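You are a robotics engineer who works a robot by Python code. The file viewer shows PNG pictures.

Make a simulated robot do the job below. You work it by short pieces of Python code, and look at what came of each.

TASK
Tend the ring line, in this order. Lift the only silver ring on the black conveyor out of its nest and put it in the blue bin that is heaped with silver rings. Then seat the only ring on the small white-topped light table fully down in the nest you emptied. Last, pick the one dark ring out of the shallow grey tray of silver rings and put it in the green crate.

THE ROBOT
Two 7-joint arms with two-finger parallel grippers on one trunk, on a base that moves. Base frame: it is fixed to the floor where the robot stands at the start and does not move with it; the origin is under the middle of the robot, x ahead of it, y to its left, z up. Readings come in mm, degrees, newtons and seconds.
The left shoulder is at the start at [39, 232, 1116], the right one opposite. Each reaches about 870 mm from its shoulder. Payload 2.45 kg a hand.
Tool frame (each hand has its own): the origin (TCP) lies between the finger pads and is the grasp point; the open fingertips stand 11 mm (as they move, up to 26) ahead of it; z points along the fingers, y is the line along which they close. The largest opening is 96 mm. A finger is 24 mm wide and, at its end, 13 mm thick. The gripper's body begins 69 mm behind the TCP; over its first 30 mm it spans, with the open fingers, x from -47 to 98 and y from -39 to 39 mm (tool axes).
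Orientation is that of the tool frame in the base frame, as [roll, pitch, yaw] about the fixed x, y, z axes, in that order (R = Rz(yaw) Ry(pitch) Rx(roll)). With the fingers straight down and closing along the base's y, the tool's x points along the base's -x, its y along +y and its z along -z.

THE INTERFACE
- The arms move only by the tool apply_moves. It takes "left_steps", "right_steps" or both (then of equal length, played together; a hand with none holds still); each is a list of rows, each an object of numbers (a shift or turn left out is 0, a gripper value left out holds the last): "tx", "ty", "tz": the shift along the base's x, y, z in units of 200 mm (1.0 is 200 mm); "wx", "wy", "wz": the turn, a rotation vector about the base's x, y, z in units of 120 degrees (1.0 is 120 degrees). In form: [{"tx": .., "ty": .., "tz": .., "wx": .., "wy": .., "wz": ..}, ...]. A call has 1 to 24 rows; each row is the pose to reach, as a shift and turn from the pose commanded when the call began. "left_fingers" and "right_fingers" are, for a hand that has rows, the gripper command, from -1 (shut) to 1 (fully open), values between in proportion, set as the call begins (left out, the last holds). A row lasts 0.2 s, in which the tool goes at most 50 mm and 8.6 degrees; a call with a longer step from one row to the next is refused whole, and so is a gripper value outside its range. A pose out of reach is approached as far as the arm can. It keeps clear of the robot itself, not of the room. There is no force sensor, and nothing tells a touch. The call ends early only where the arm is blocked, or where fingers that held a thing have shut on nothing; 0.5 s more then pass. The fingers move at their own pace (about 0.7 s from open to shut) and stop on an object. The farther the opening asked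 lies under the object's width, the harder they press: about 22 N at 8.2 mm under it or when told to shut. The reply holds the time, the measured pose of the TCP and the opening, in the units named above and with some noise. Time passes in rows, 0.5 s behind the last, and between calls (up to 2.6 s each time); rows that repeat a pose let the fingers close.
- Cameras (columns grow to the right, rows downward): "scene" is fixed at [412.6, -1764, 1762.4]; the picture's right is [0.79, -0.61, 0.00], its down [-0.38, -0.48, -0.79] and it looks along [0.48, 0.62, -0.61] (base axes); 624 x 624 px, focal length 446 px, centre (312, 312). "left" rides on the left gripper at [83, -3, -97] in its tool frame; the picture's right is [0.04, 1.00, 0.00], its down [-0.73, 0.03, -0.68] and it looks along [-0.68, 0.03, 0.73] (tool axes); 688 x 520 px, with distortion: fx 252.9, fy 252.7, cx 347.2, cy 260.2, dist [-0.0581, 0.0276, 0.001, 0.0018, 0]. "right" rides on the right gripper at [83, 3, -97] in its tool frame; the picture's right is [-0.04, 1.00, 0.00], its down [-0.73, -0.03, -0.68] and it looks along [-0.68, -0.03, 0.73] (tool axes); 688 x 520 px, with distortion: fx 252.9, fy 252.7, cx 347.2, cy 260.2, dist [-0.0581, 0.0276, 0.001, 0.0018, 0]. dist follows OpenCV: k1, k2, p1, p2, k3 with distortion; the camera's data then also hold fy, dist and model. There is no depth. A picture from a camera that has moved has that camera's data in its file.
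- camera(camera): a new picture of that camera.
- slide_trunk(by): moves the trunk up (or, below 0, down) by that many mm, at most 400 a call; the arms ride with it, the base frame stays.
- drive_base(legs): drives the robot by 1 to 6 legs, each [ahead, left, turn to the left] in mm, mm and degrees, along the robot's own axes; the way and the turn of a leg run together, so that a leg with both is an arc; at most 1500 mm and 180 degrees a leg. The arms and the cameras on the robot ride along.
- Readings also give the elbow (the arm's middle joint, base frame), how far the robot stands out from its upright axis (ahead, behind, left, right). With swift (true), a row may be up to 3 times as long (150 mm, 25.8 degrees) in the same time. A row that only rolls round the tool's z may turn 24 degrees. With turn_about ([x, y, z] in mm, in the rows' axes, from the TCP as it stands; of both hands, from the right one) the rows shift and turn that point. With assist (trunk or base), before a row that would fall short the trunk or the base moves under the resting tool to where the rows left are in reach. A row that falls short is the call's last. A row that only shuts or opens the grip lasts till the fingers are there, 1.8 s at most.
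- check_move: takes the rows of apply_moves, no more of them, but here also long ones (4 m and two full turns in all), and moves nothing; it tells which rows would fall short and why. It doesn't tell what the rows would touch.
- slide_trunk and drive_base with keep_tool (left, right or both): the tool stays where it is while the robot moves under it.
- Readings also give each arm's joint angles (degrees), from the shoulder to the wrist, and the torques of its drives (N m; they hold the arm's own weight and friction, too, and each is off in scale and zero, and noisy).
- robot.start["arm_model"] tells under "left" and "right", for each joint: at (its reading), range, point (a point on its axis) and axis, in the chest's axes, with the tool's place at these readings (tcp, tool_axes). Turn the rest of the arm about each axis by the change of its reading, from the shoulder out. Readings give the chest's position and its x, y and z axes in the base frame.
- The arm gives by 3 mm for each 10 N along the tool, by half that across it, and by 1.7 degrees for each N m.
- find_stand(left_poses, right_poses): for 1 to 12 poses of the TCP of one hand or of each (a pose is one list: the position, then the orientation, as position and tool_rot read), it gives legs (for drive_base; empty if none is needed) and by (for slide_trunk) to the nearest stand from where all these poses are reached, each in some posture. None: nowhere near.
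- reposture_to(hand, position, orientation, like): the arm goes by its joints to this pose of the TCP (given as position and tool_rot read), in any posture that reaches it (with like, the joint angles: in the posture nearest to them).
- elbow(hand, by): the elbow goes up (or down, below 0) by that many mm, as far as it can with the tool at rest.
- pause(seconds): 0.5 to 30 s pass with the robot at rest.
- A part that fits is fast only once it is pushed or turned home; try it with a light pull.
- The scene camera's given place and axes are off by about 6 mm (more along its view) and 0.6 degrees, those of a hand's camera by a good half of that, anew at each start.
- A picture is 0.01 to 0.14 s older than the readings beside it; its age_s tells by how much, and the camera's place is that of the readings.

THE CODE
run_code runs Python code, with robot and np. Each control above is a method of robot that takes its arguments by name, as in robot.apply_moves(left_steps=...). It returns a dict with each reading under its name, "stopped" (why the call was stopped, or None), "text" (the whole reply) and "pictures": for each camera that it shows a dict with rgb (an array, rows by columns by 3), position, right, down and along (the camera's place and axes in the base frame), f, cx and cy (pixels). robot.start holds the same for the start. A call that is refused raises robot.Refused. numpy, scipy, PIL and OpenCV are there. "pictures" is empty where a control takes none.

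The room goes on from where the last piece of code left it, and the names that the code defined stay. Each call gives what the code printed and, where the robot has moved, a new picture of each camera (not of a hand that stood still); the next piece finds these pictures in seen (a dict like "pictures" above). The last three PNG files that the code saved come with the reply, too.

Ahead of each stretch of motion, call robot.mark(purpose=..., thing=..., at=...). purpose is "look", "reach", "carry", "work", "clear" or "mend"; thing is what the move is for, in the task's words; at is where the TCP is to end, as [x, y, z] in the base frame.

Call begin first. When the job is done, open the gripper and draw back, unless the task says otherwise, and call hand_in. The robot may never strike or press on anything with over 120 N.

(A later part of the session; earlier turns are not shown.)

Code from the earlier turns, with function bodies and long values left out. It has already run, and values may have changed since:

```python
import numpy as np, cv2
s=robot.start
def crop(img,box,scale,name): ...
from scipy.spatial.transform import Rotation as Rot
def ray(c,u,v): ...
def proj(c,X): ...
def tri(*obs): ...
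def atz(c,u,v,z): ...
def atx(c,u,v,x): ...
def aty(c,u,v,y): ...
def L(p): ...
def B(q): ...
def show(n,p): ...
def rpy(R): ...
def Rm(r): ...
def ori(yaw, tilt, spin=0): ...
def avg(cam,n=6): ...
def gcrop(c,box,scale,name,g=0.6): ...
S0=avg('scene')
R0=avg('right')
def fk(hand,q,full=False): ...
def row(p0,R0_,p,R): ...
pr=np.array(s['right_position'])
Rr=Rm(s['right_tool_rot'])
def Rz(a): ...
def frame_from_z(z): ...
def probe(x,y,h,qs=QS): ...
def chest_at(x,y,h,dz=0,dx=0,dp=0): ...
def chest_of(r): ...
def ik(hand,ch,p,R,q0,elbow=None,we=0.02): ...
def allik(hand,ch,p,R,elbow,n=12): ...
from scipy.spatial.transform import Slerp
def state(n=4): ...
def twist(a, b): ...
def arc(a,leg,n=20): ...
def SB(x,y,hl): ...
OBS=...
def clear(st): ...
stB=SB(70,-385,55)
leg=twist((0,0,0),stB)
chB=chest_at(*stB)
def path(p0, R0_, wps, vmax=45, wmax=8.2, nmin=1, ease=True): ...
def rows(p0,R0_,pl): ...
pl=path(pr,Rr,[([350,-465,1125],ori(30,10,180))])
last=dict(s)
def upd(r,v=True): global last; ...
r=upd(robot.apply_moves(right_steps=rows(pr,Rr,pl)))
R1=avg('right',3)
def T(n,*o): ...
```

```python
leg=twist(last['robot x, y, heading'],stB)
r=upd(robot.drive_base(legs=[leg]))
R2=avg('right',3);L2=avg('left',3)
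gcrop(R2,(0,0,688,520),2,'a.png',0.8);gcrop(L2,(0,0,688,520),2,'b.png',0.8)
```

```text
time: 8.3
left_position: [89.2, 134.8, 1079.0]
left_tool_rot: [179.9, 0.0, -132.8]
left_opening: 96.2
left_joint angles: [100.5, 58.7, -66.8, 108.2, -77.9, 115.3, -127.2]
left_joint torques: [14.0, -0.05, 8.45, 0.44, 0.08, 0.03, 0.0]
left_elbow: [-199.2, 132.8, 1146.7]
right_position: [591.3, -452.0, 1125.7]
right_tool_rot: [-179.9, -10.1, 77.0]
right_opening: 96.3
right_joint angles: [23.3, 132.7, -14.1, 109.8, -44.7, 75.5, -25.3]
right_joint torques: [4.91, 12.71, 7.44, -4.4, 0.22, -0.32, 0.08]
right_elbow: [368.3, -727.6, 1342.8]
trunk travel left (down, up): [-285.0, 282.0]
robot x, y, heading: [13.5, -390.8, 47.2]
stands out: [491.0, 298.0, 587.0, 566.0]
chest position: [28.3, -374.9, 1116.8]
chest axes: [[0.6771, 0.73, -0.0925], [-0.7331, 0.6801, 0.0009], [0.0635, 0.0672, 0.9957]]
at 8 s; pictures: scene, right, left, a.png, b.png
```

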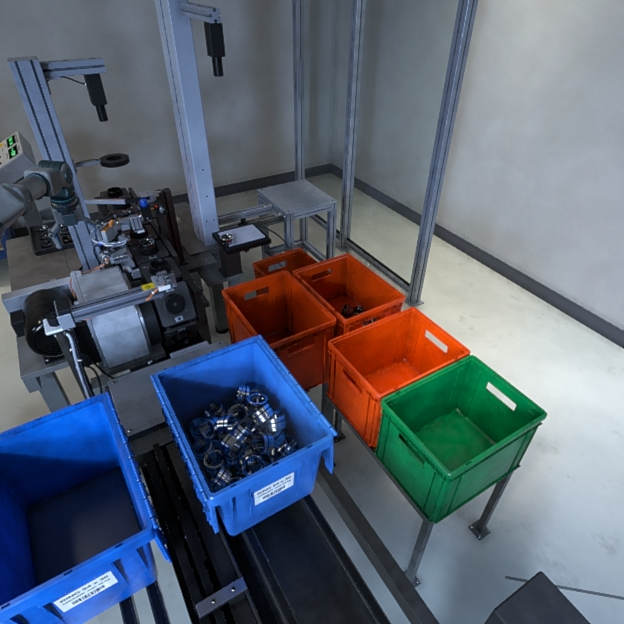

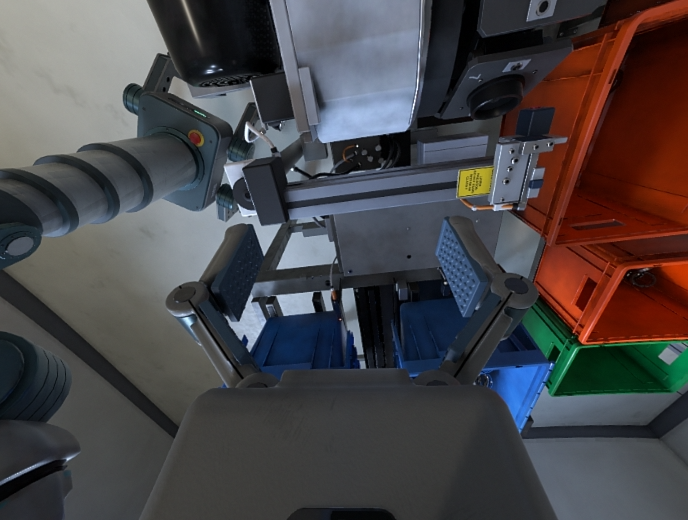

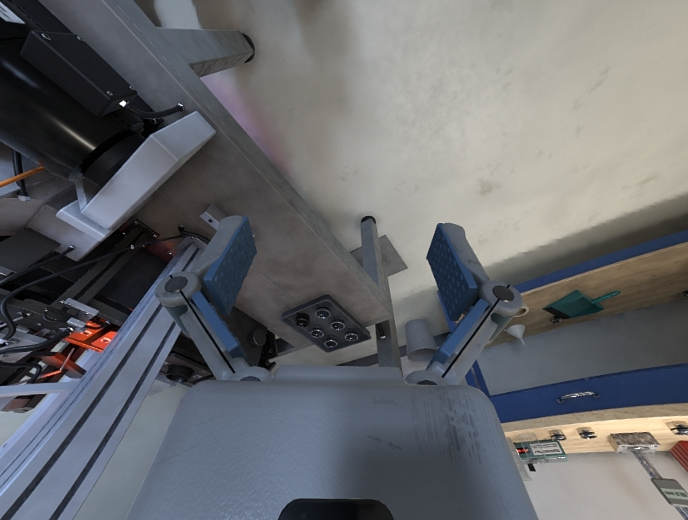

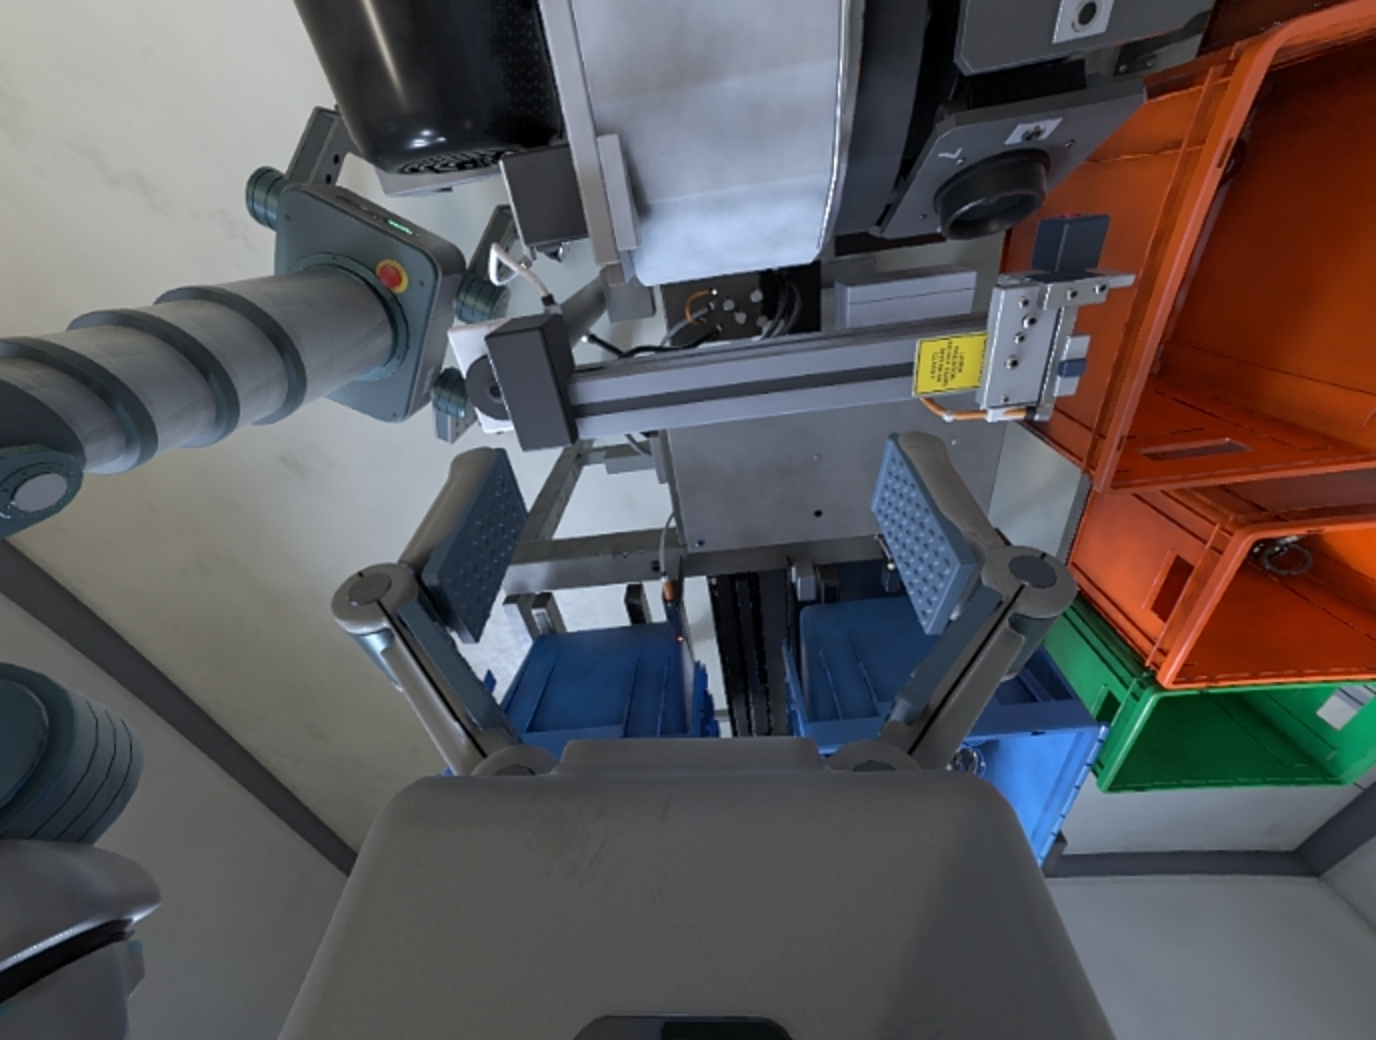

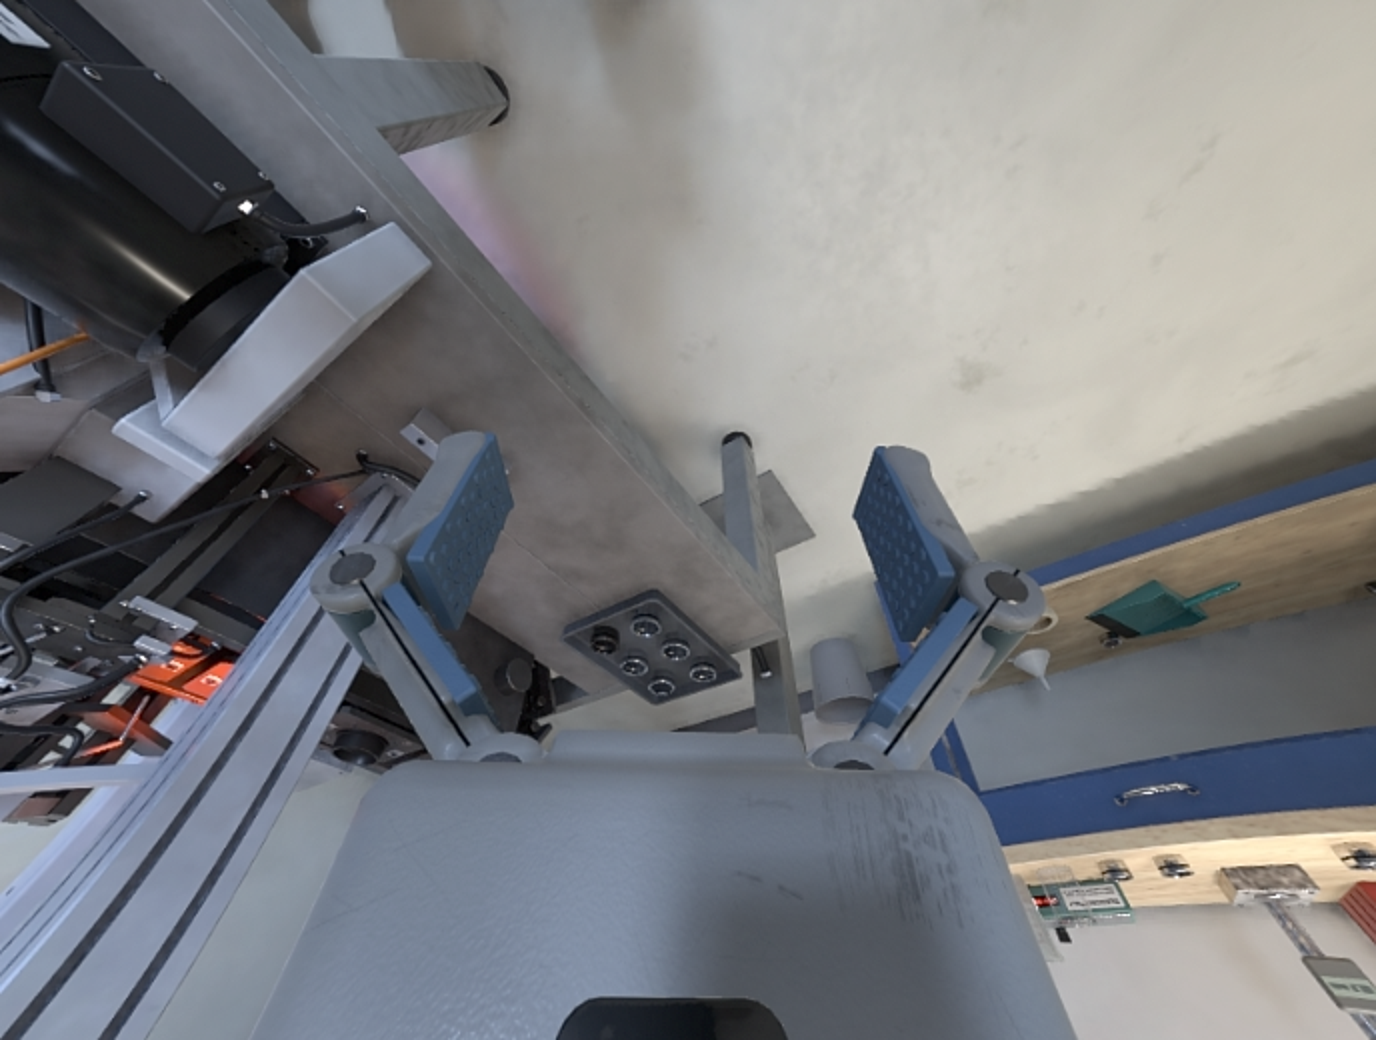

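```python
def cur(h): return np.array(last[h+'_position']),Rm(last[h+'_tool_rot'])
def go(h,wps,fingers=None,check=True,dry=False,v=True,**kw):
    p0,R0_=cur(h);pl=path(p0,R0_,wps,**kw);rs=rows(p0,R0_,pl)
    if check:
        t=robot.check_move(**{h+'_steps':rs})['text']
        if dry or 'every row' not in t:
            print('CHECK',len(rs),t);return None
    a={h+'_steps':rs}
    if fingers is not None:a[h+'_fingers']=fingers
    r=upd(robot.apply_moves(**a),False)
    if v: brief(h,r)
    return r
def brief(h,r):
    print('stopped',r['stopped'],'t',r.get('time'))
    for k in ['position','tool_rot','opening','joint angles','joint torques','elbow']: print(' ',k,r.get(h+'_'+k))
    print('  base',r.get('robot x, y, heading'),'chest',r.get('chest position'),'out',r.get('stands out'))
r=go('right',[([775,-320,1090],ori(65,50,180))])
R3=avg('right',4);gcrop(R3,(0,0,688,520),2,'a.png',0.7)
```

```text
stopped None t 10.3
  position [776.0, -320.7, 1089.5]
  tool_rot [-179.9, -49.8, 64.9]
  opening 96.3
  joint angles [-7.1, 113.1, 7.0, 90.1, -48.0, 36.6, -25.5]
  joint torques [11.29, 15.25, 9.35, -2.47, 0.25, -1.1, 0.1]
  elbow [478.3, -689.6, 1245.2]
  base [13.1, -390.4, 47.2] chest [28.3, -374.4, 1116.8] out [603.0, 298.0, 587.0, 632.0]
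at 10 s; pictures: scene, right, a.png
```

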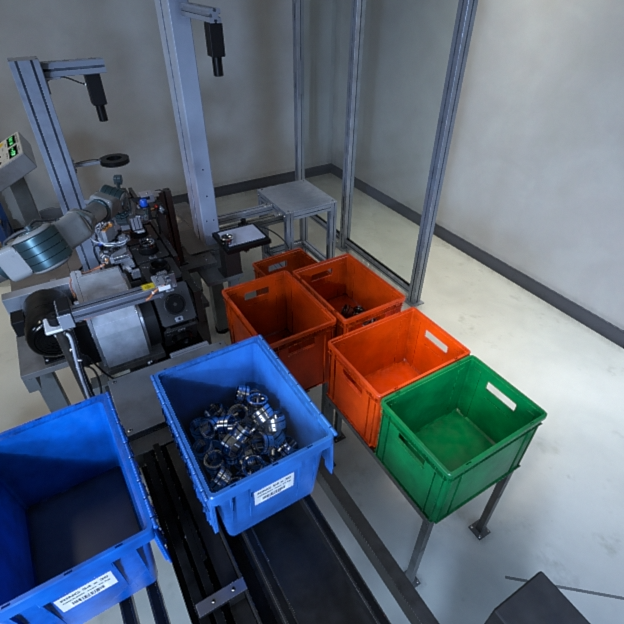

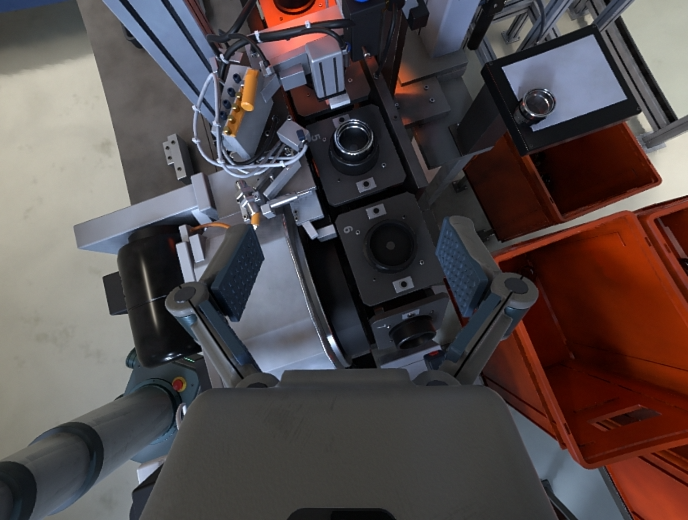

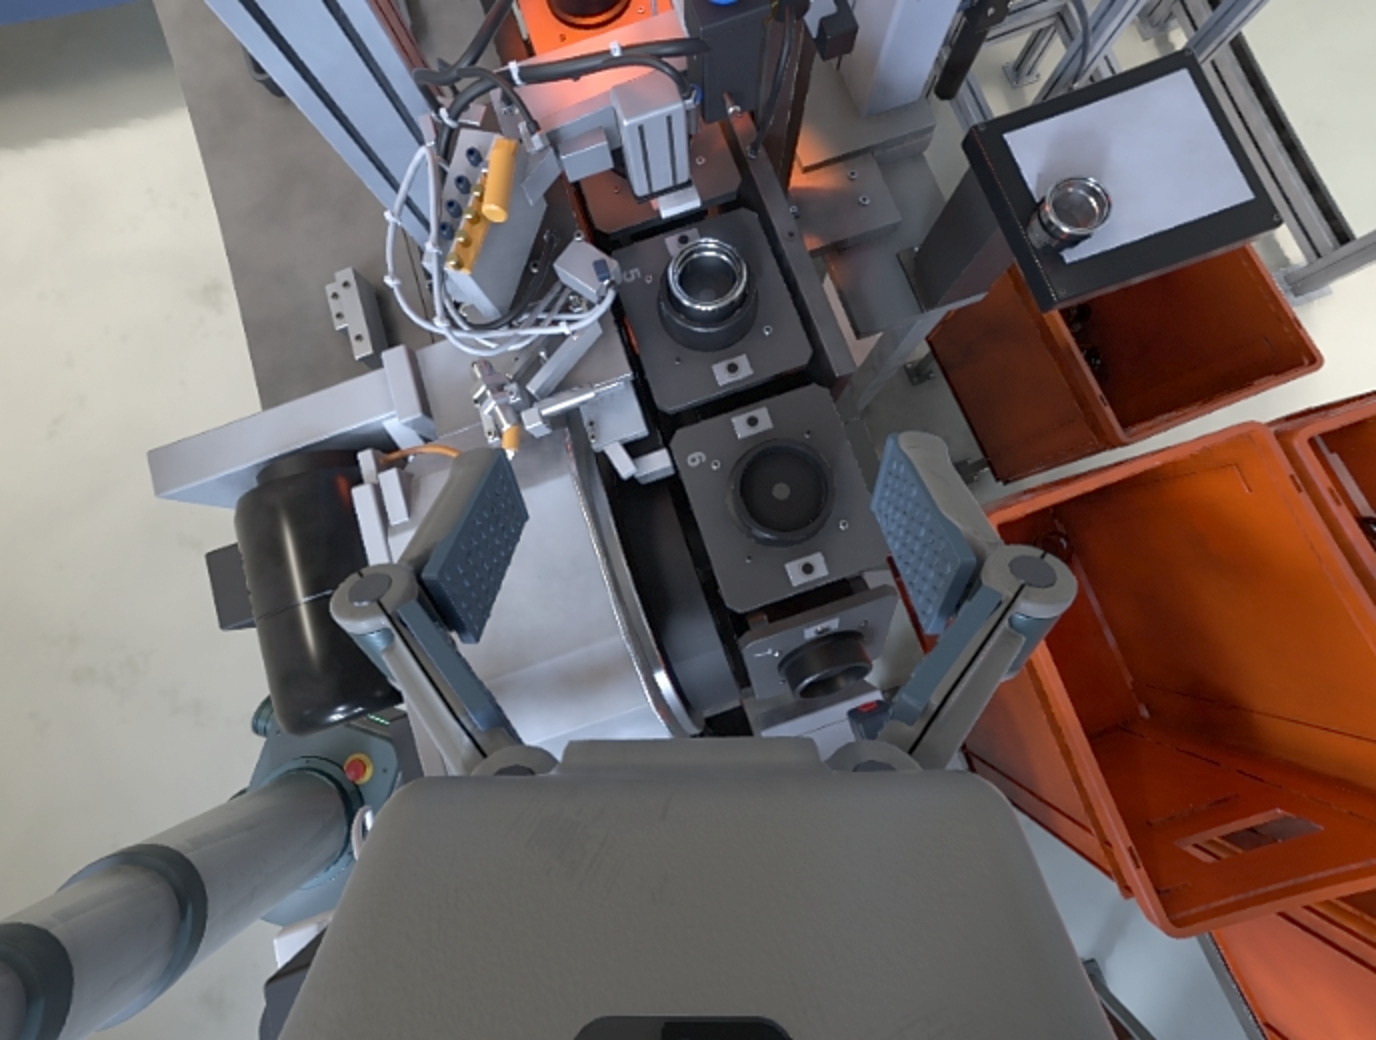

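```python
T('nest ring top',(R3,353.5,137),(S0,146.8,241.5))
T('lt ring top',(R3,538.5,103),(S0,226.8,236.5))
T('lt c1',(R3,502,67.5),(S0,80+826/6,170+378/6))
T('lt c2',(R3,593,34.5),(S0,80+1037/6,170+323/6))
T('lt c3',(R3,627.5,99),(S0,80+1113/6,170+402/6))
T('lt c4',(R3,533,131.5),(S0,80+895/6,170+463/6))
T('empty nest',(R3,391,246.5),(S0,159.6,263.5),(R0,423.7,349.4))
T('7 bolt',(R3,411,313.5),(R2,518,66.5))
T('6 bolt',(R3,404,284.5),(R2,543,7),(R0,398.5,340.5))
gcrop(R3,(290,80,420,210),9,'a.png',0.7)
gcrop(R3,(480,50,600,160),9,'b.png',0.7)
gcrop(R3,(170,0,400,250),5,'c.png',0.7)
```

```text
nest ring top [ 847.5 -168.5  923.9] line [862. -53. 924.] [5.6, 5.6]
lt ring top [1159.8 -206.8  854.9] line [1177.  -50.  855.] [1.9, 1.9]
lt c1 [1163.7 -113.9  832.8] line [1168.   43.  833.] [0.5, 0.5]
lt c2 [1334.  -129.4  827.7] line [1339.   51.  828.] [3.6, 3.6]
lt c3 [1320.  -257.6  822.4] line [1343.  -78.  822.] [0.9, 0.9]
lt c4 [1152.  -237.   823.6] line [1173.  -81.  824.] [1.9, 1.9]
empty nest [ 832.6 -305.5  886.3] line [ 866. -191.  886.] [6.1, 7.9, 8.1]
7 bolt [ 829.3 -407.6  827.7] line [ 876. -293.  828.] [0.6, 0.6]
6 bolt [ 835.7 -361.   851.3] line [ 877. -246.  851.] [1.7, 0.8, 1.2]
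at 10 s; pictures: a.png, b.png, c.png
```

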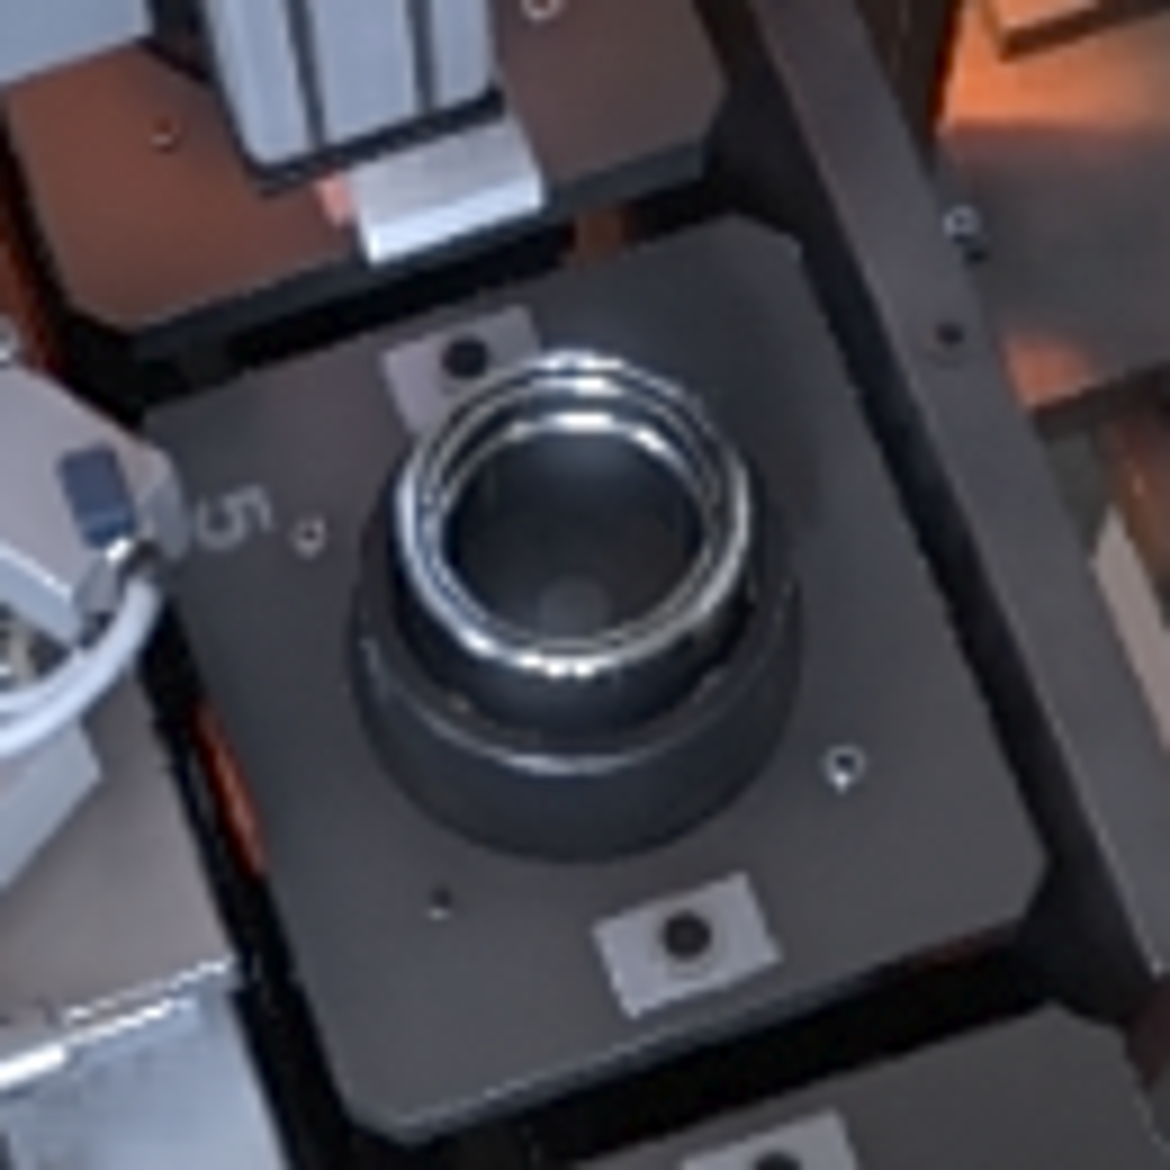

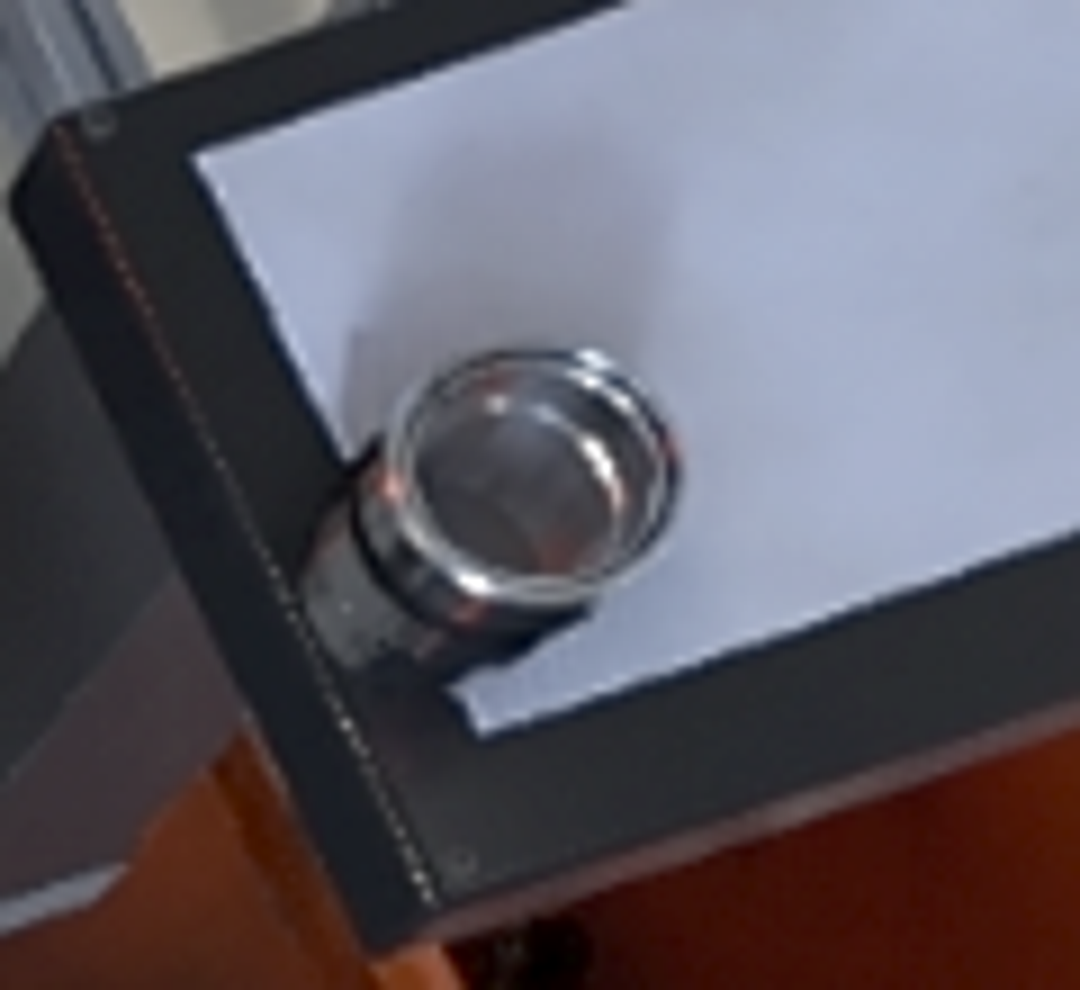

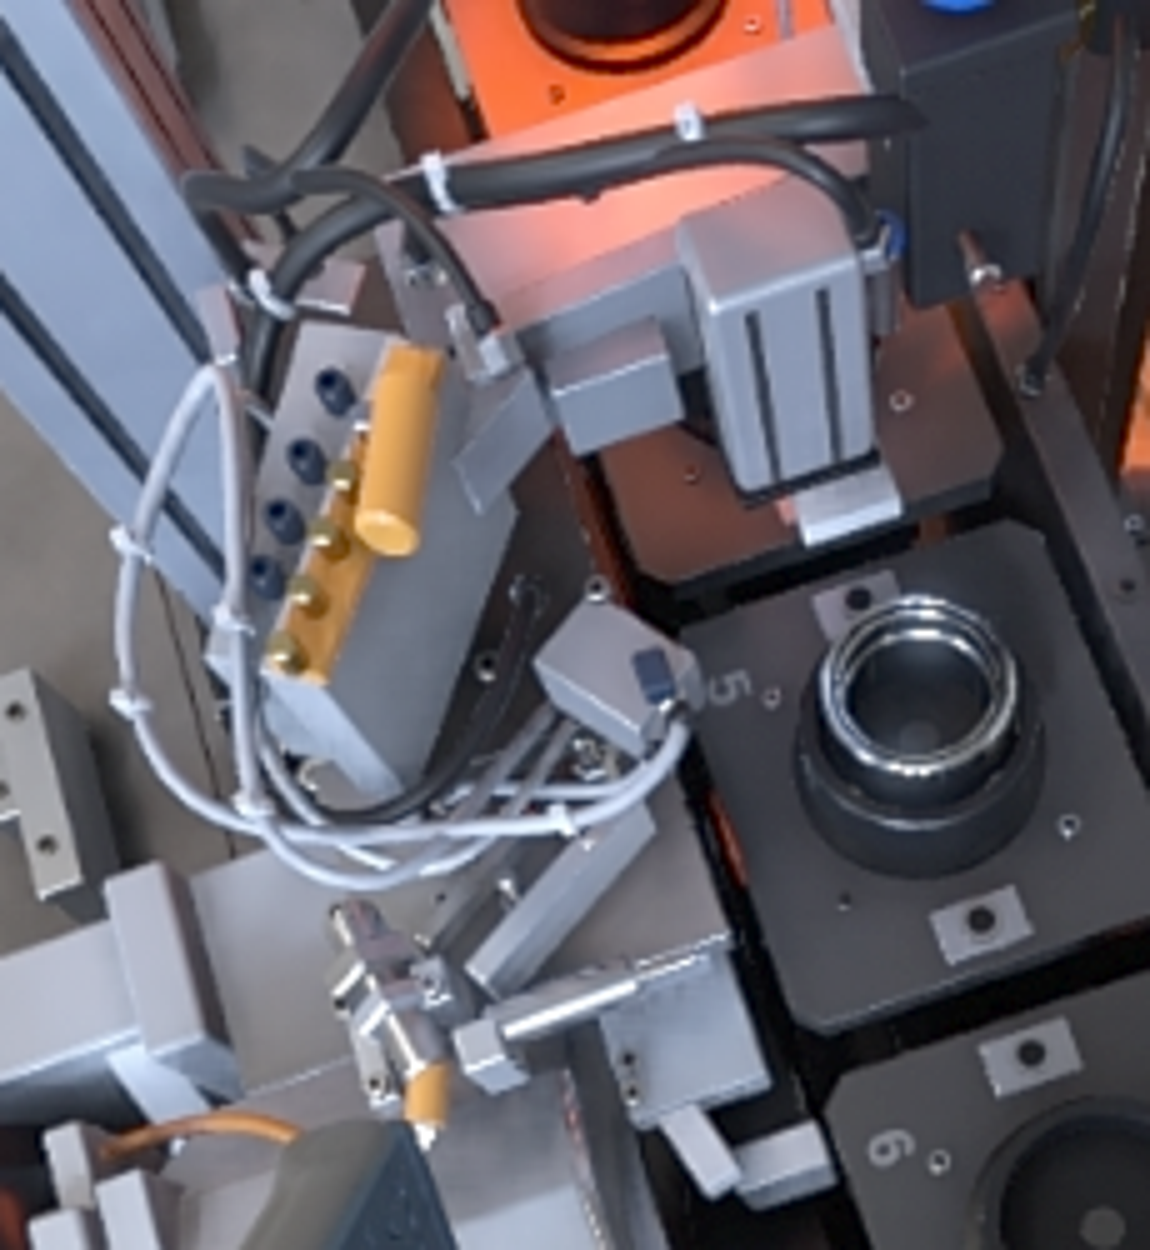

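```python
def fo(mm): return mm/96*2-1
r=go('right',[([835,-240,995],ori(82,50,180))],fingers=fo(74),vmax=35)
R4=avg('right',4);S4=avg('scene',4);gcrop(R4,(0,0,688,520),2,'a.png',0.7);gcrop(S4,(40,160,240,320),6,'b.png',0.7)
```

```text
stopped None t 11.8
  position [834.2, -240.0, 995.3]
  tool_rot [179.8, -50.1, 82.3]
  opening 73.9
  joint angles [-59.0, 122.5, 43.3, 56.3, -18.4, 47.9, -67.3]
  joint torques [17.14, 6.42, 7.77, -2.57, 0.75, -0.55, 0.07]
  elbow [542.7, -568.1, 1183.7]
  base [13.1, -390.4, 47.2] chest [28.8, -372.8, 1115.6] out [716.0, 298.0, 587.0, 654.0]
at 12 s; pictures: scene, right, a.png, b.png
```

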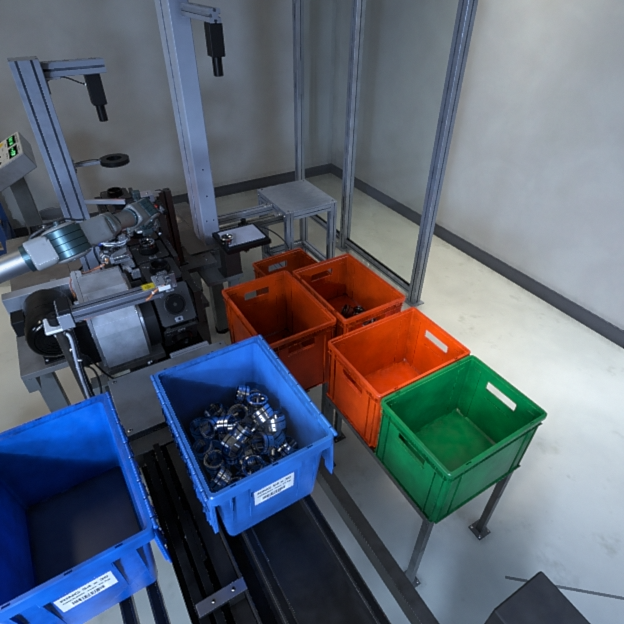

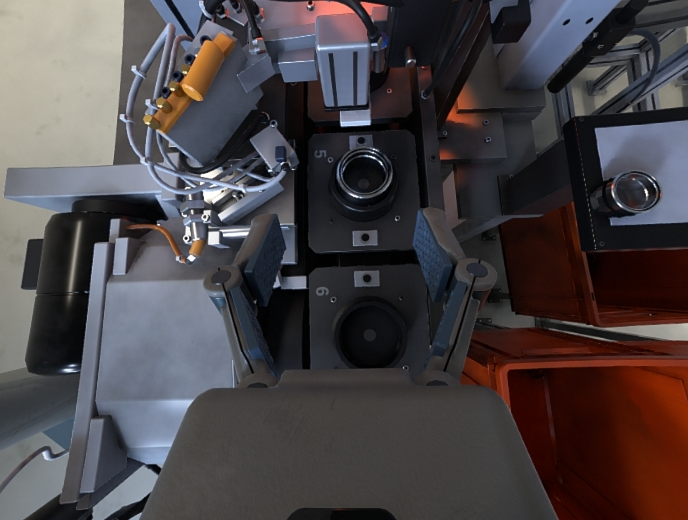

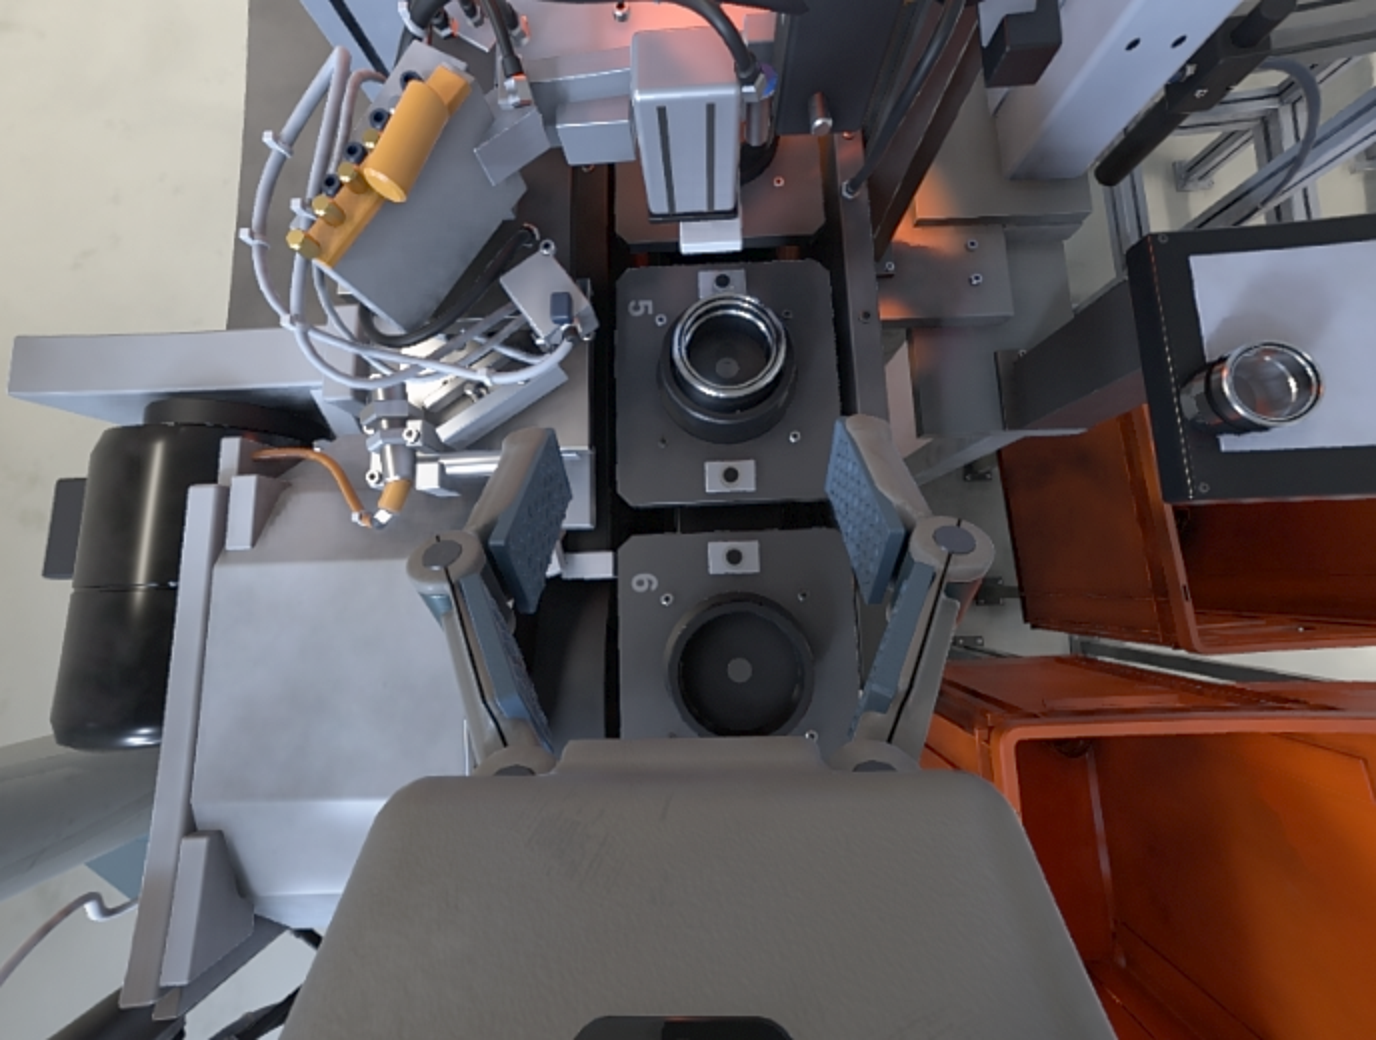

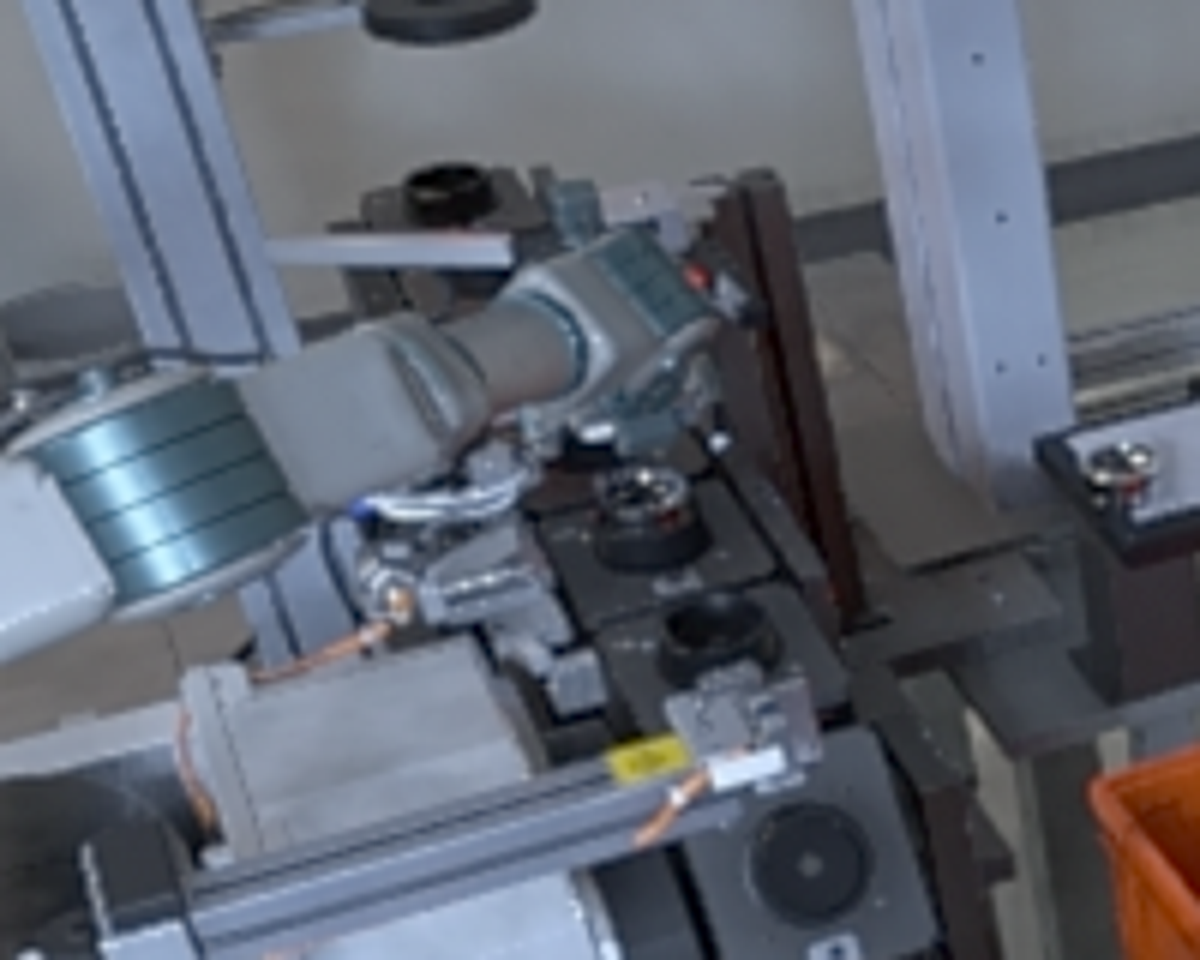

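```python
def T34(n,a,b): return T(n,(R3,a[0]/2-.5,a[1]/2-.5),(R4,b[0]/2-.5,b[1]/2-.5))
T34('bolt5 far',(683.3,239.3),(722,281))
T34('bolt5 near',(732.4,368),(730.5,474))
T34('bolt6 far',(752.5,421.5),(733.5,556.5))
T34('screw',(767.3,330),(795,437))
T34('screw2',(648.5,279),(660.5,319))
T34('nest6 dot',(781,491),(739,670))
T34('nest5 dot',(707,296),(727,369))
T34('ring top',(707.5,274),(729,344.5))
T34('lt ring',(1078.5,205.5),(1274,383.5))
T34('lt c1',(1002.5,134.5),(1189,256))
T34('lt c4',(1066.5,264),(1222,451))
T34('cyl top nl',(624,120),(636,93))
T34('cyl top nr',(683,103),(738,87))
T34('cyl foot',(662,218),(681,253))
T34('block corner',(553,265),(500,277))
T34('block blue',(601,270),(561,306))
T34('block corner r',(619,266),(598,318))
T34('tie',(566,329),(487,378))
T34('tie2',(440,322),(291,322))
T34('tie3',(392,281),(252,237))
T34('tie4',(392,218),(277,142))
T34('orange end',(495,212),(383,184))
T34('brass',(454,262),(302,244))
T34('sensor',(511,438),(395,497))
gcrop(R4,(300,110,430,260),8,'a.png',0.7)
gcrop(R4,(300,260,430,390),8,'b.png',0.6)
gcrop(R4,(570,140,688,250),9,'c.png',0.7)
```

```text
bolt5 far [ 865.3 -102.9  871.9] line [871.  14. 872.] [0.0, 0.0]
bolt5 near [ 852.8 -207.1  863.2] line [873. -91. 863.] [0.7, 0.7]
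bolt6 far [ 847.1 -249.8  862.6] line [ 873. -134.  863.] [0.8, 0.8]
screw [ 889.1 -193.2  864.4] line [907. -72. 864.] [0.3, 0.3]
screw2 [ 829.4 -114.6  863.8] line [837.  -2. 864.] [0.3, 0.3]
nest6 dot [ 839.9 -304.8  870.3] line [ 873. -190.  870.] [0.7, 0.7]
nest5 dot [ 859.  -155.   876.4] line [872. -39. 876.] [0.1, 0.1]
ring top [ 859.1 -155.5  903.6] line [872. -39. 904.] [0.3, 0.3]
lt ring [1180.9 -198.8  833.1] line [1197.  -39.  833.] [0.6, 0.6]
lt c1 [1194.4  -93.2  800.3] line [1196.   68.  800.] [0.9, 0.9]
lt c4 [1176.6 -230.3  800. ] line [1197.  -71.  800.] [0.8, 0.8]
cyl top nl [ 834.5 -110.7  990.9] line [842.   2. 991.] [0.6, 0.6]
cyl top nr [ 864.6 -118.4  993.7] line [873.  -1. 994.] [0.2, 0.2]
cyl foot [ 842.8 -126.2  933.2] line [852. -12. 933.] [0.1, 0.1]
block corner [ 769.2 -127.5  939.3] line [779. -23. 939.] [0.3, 0.3]
block blue [ 793.2 -147.7  943.6] line [806. -40. 944.] [0.3, 0.3]
block corner r [ 805.  -149.3  938. ] line [818. -40. 938.] [2.2, 2.2]
tie [ 759.2 -168.5  937.7] line [775. -65. 938.] [0.2, 0.2]
tie2 [ 699.1 -145.7  961.2] line [712. -51. 961.] [0.2, 0.2]
tie3 [ 682.1 -105.   956.8] line [690. -13. 957.] [0.1, 0.1]
tie4 [698.  -72.2 961.6] line [701.  22. 962.] [0.2, 0.2]
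orange end [ 754.8 -128.1  992. ] line [765. -26. 992.] [0.2, 0.2]
brass [ 724.8 -138.6  986.7] line [737. -40. 987.] [0.0, 0.0]
sensor [ 694.6 -198.2  899.9] line [ 715. -103.  900.] [0.5, 0.5]
at 12 s; pictures: a.png, b.png, c.png
```

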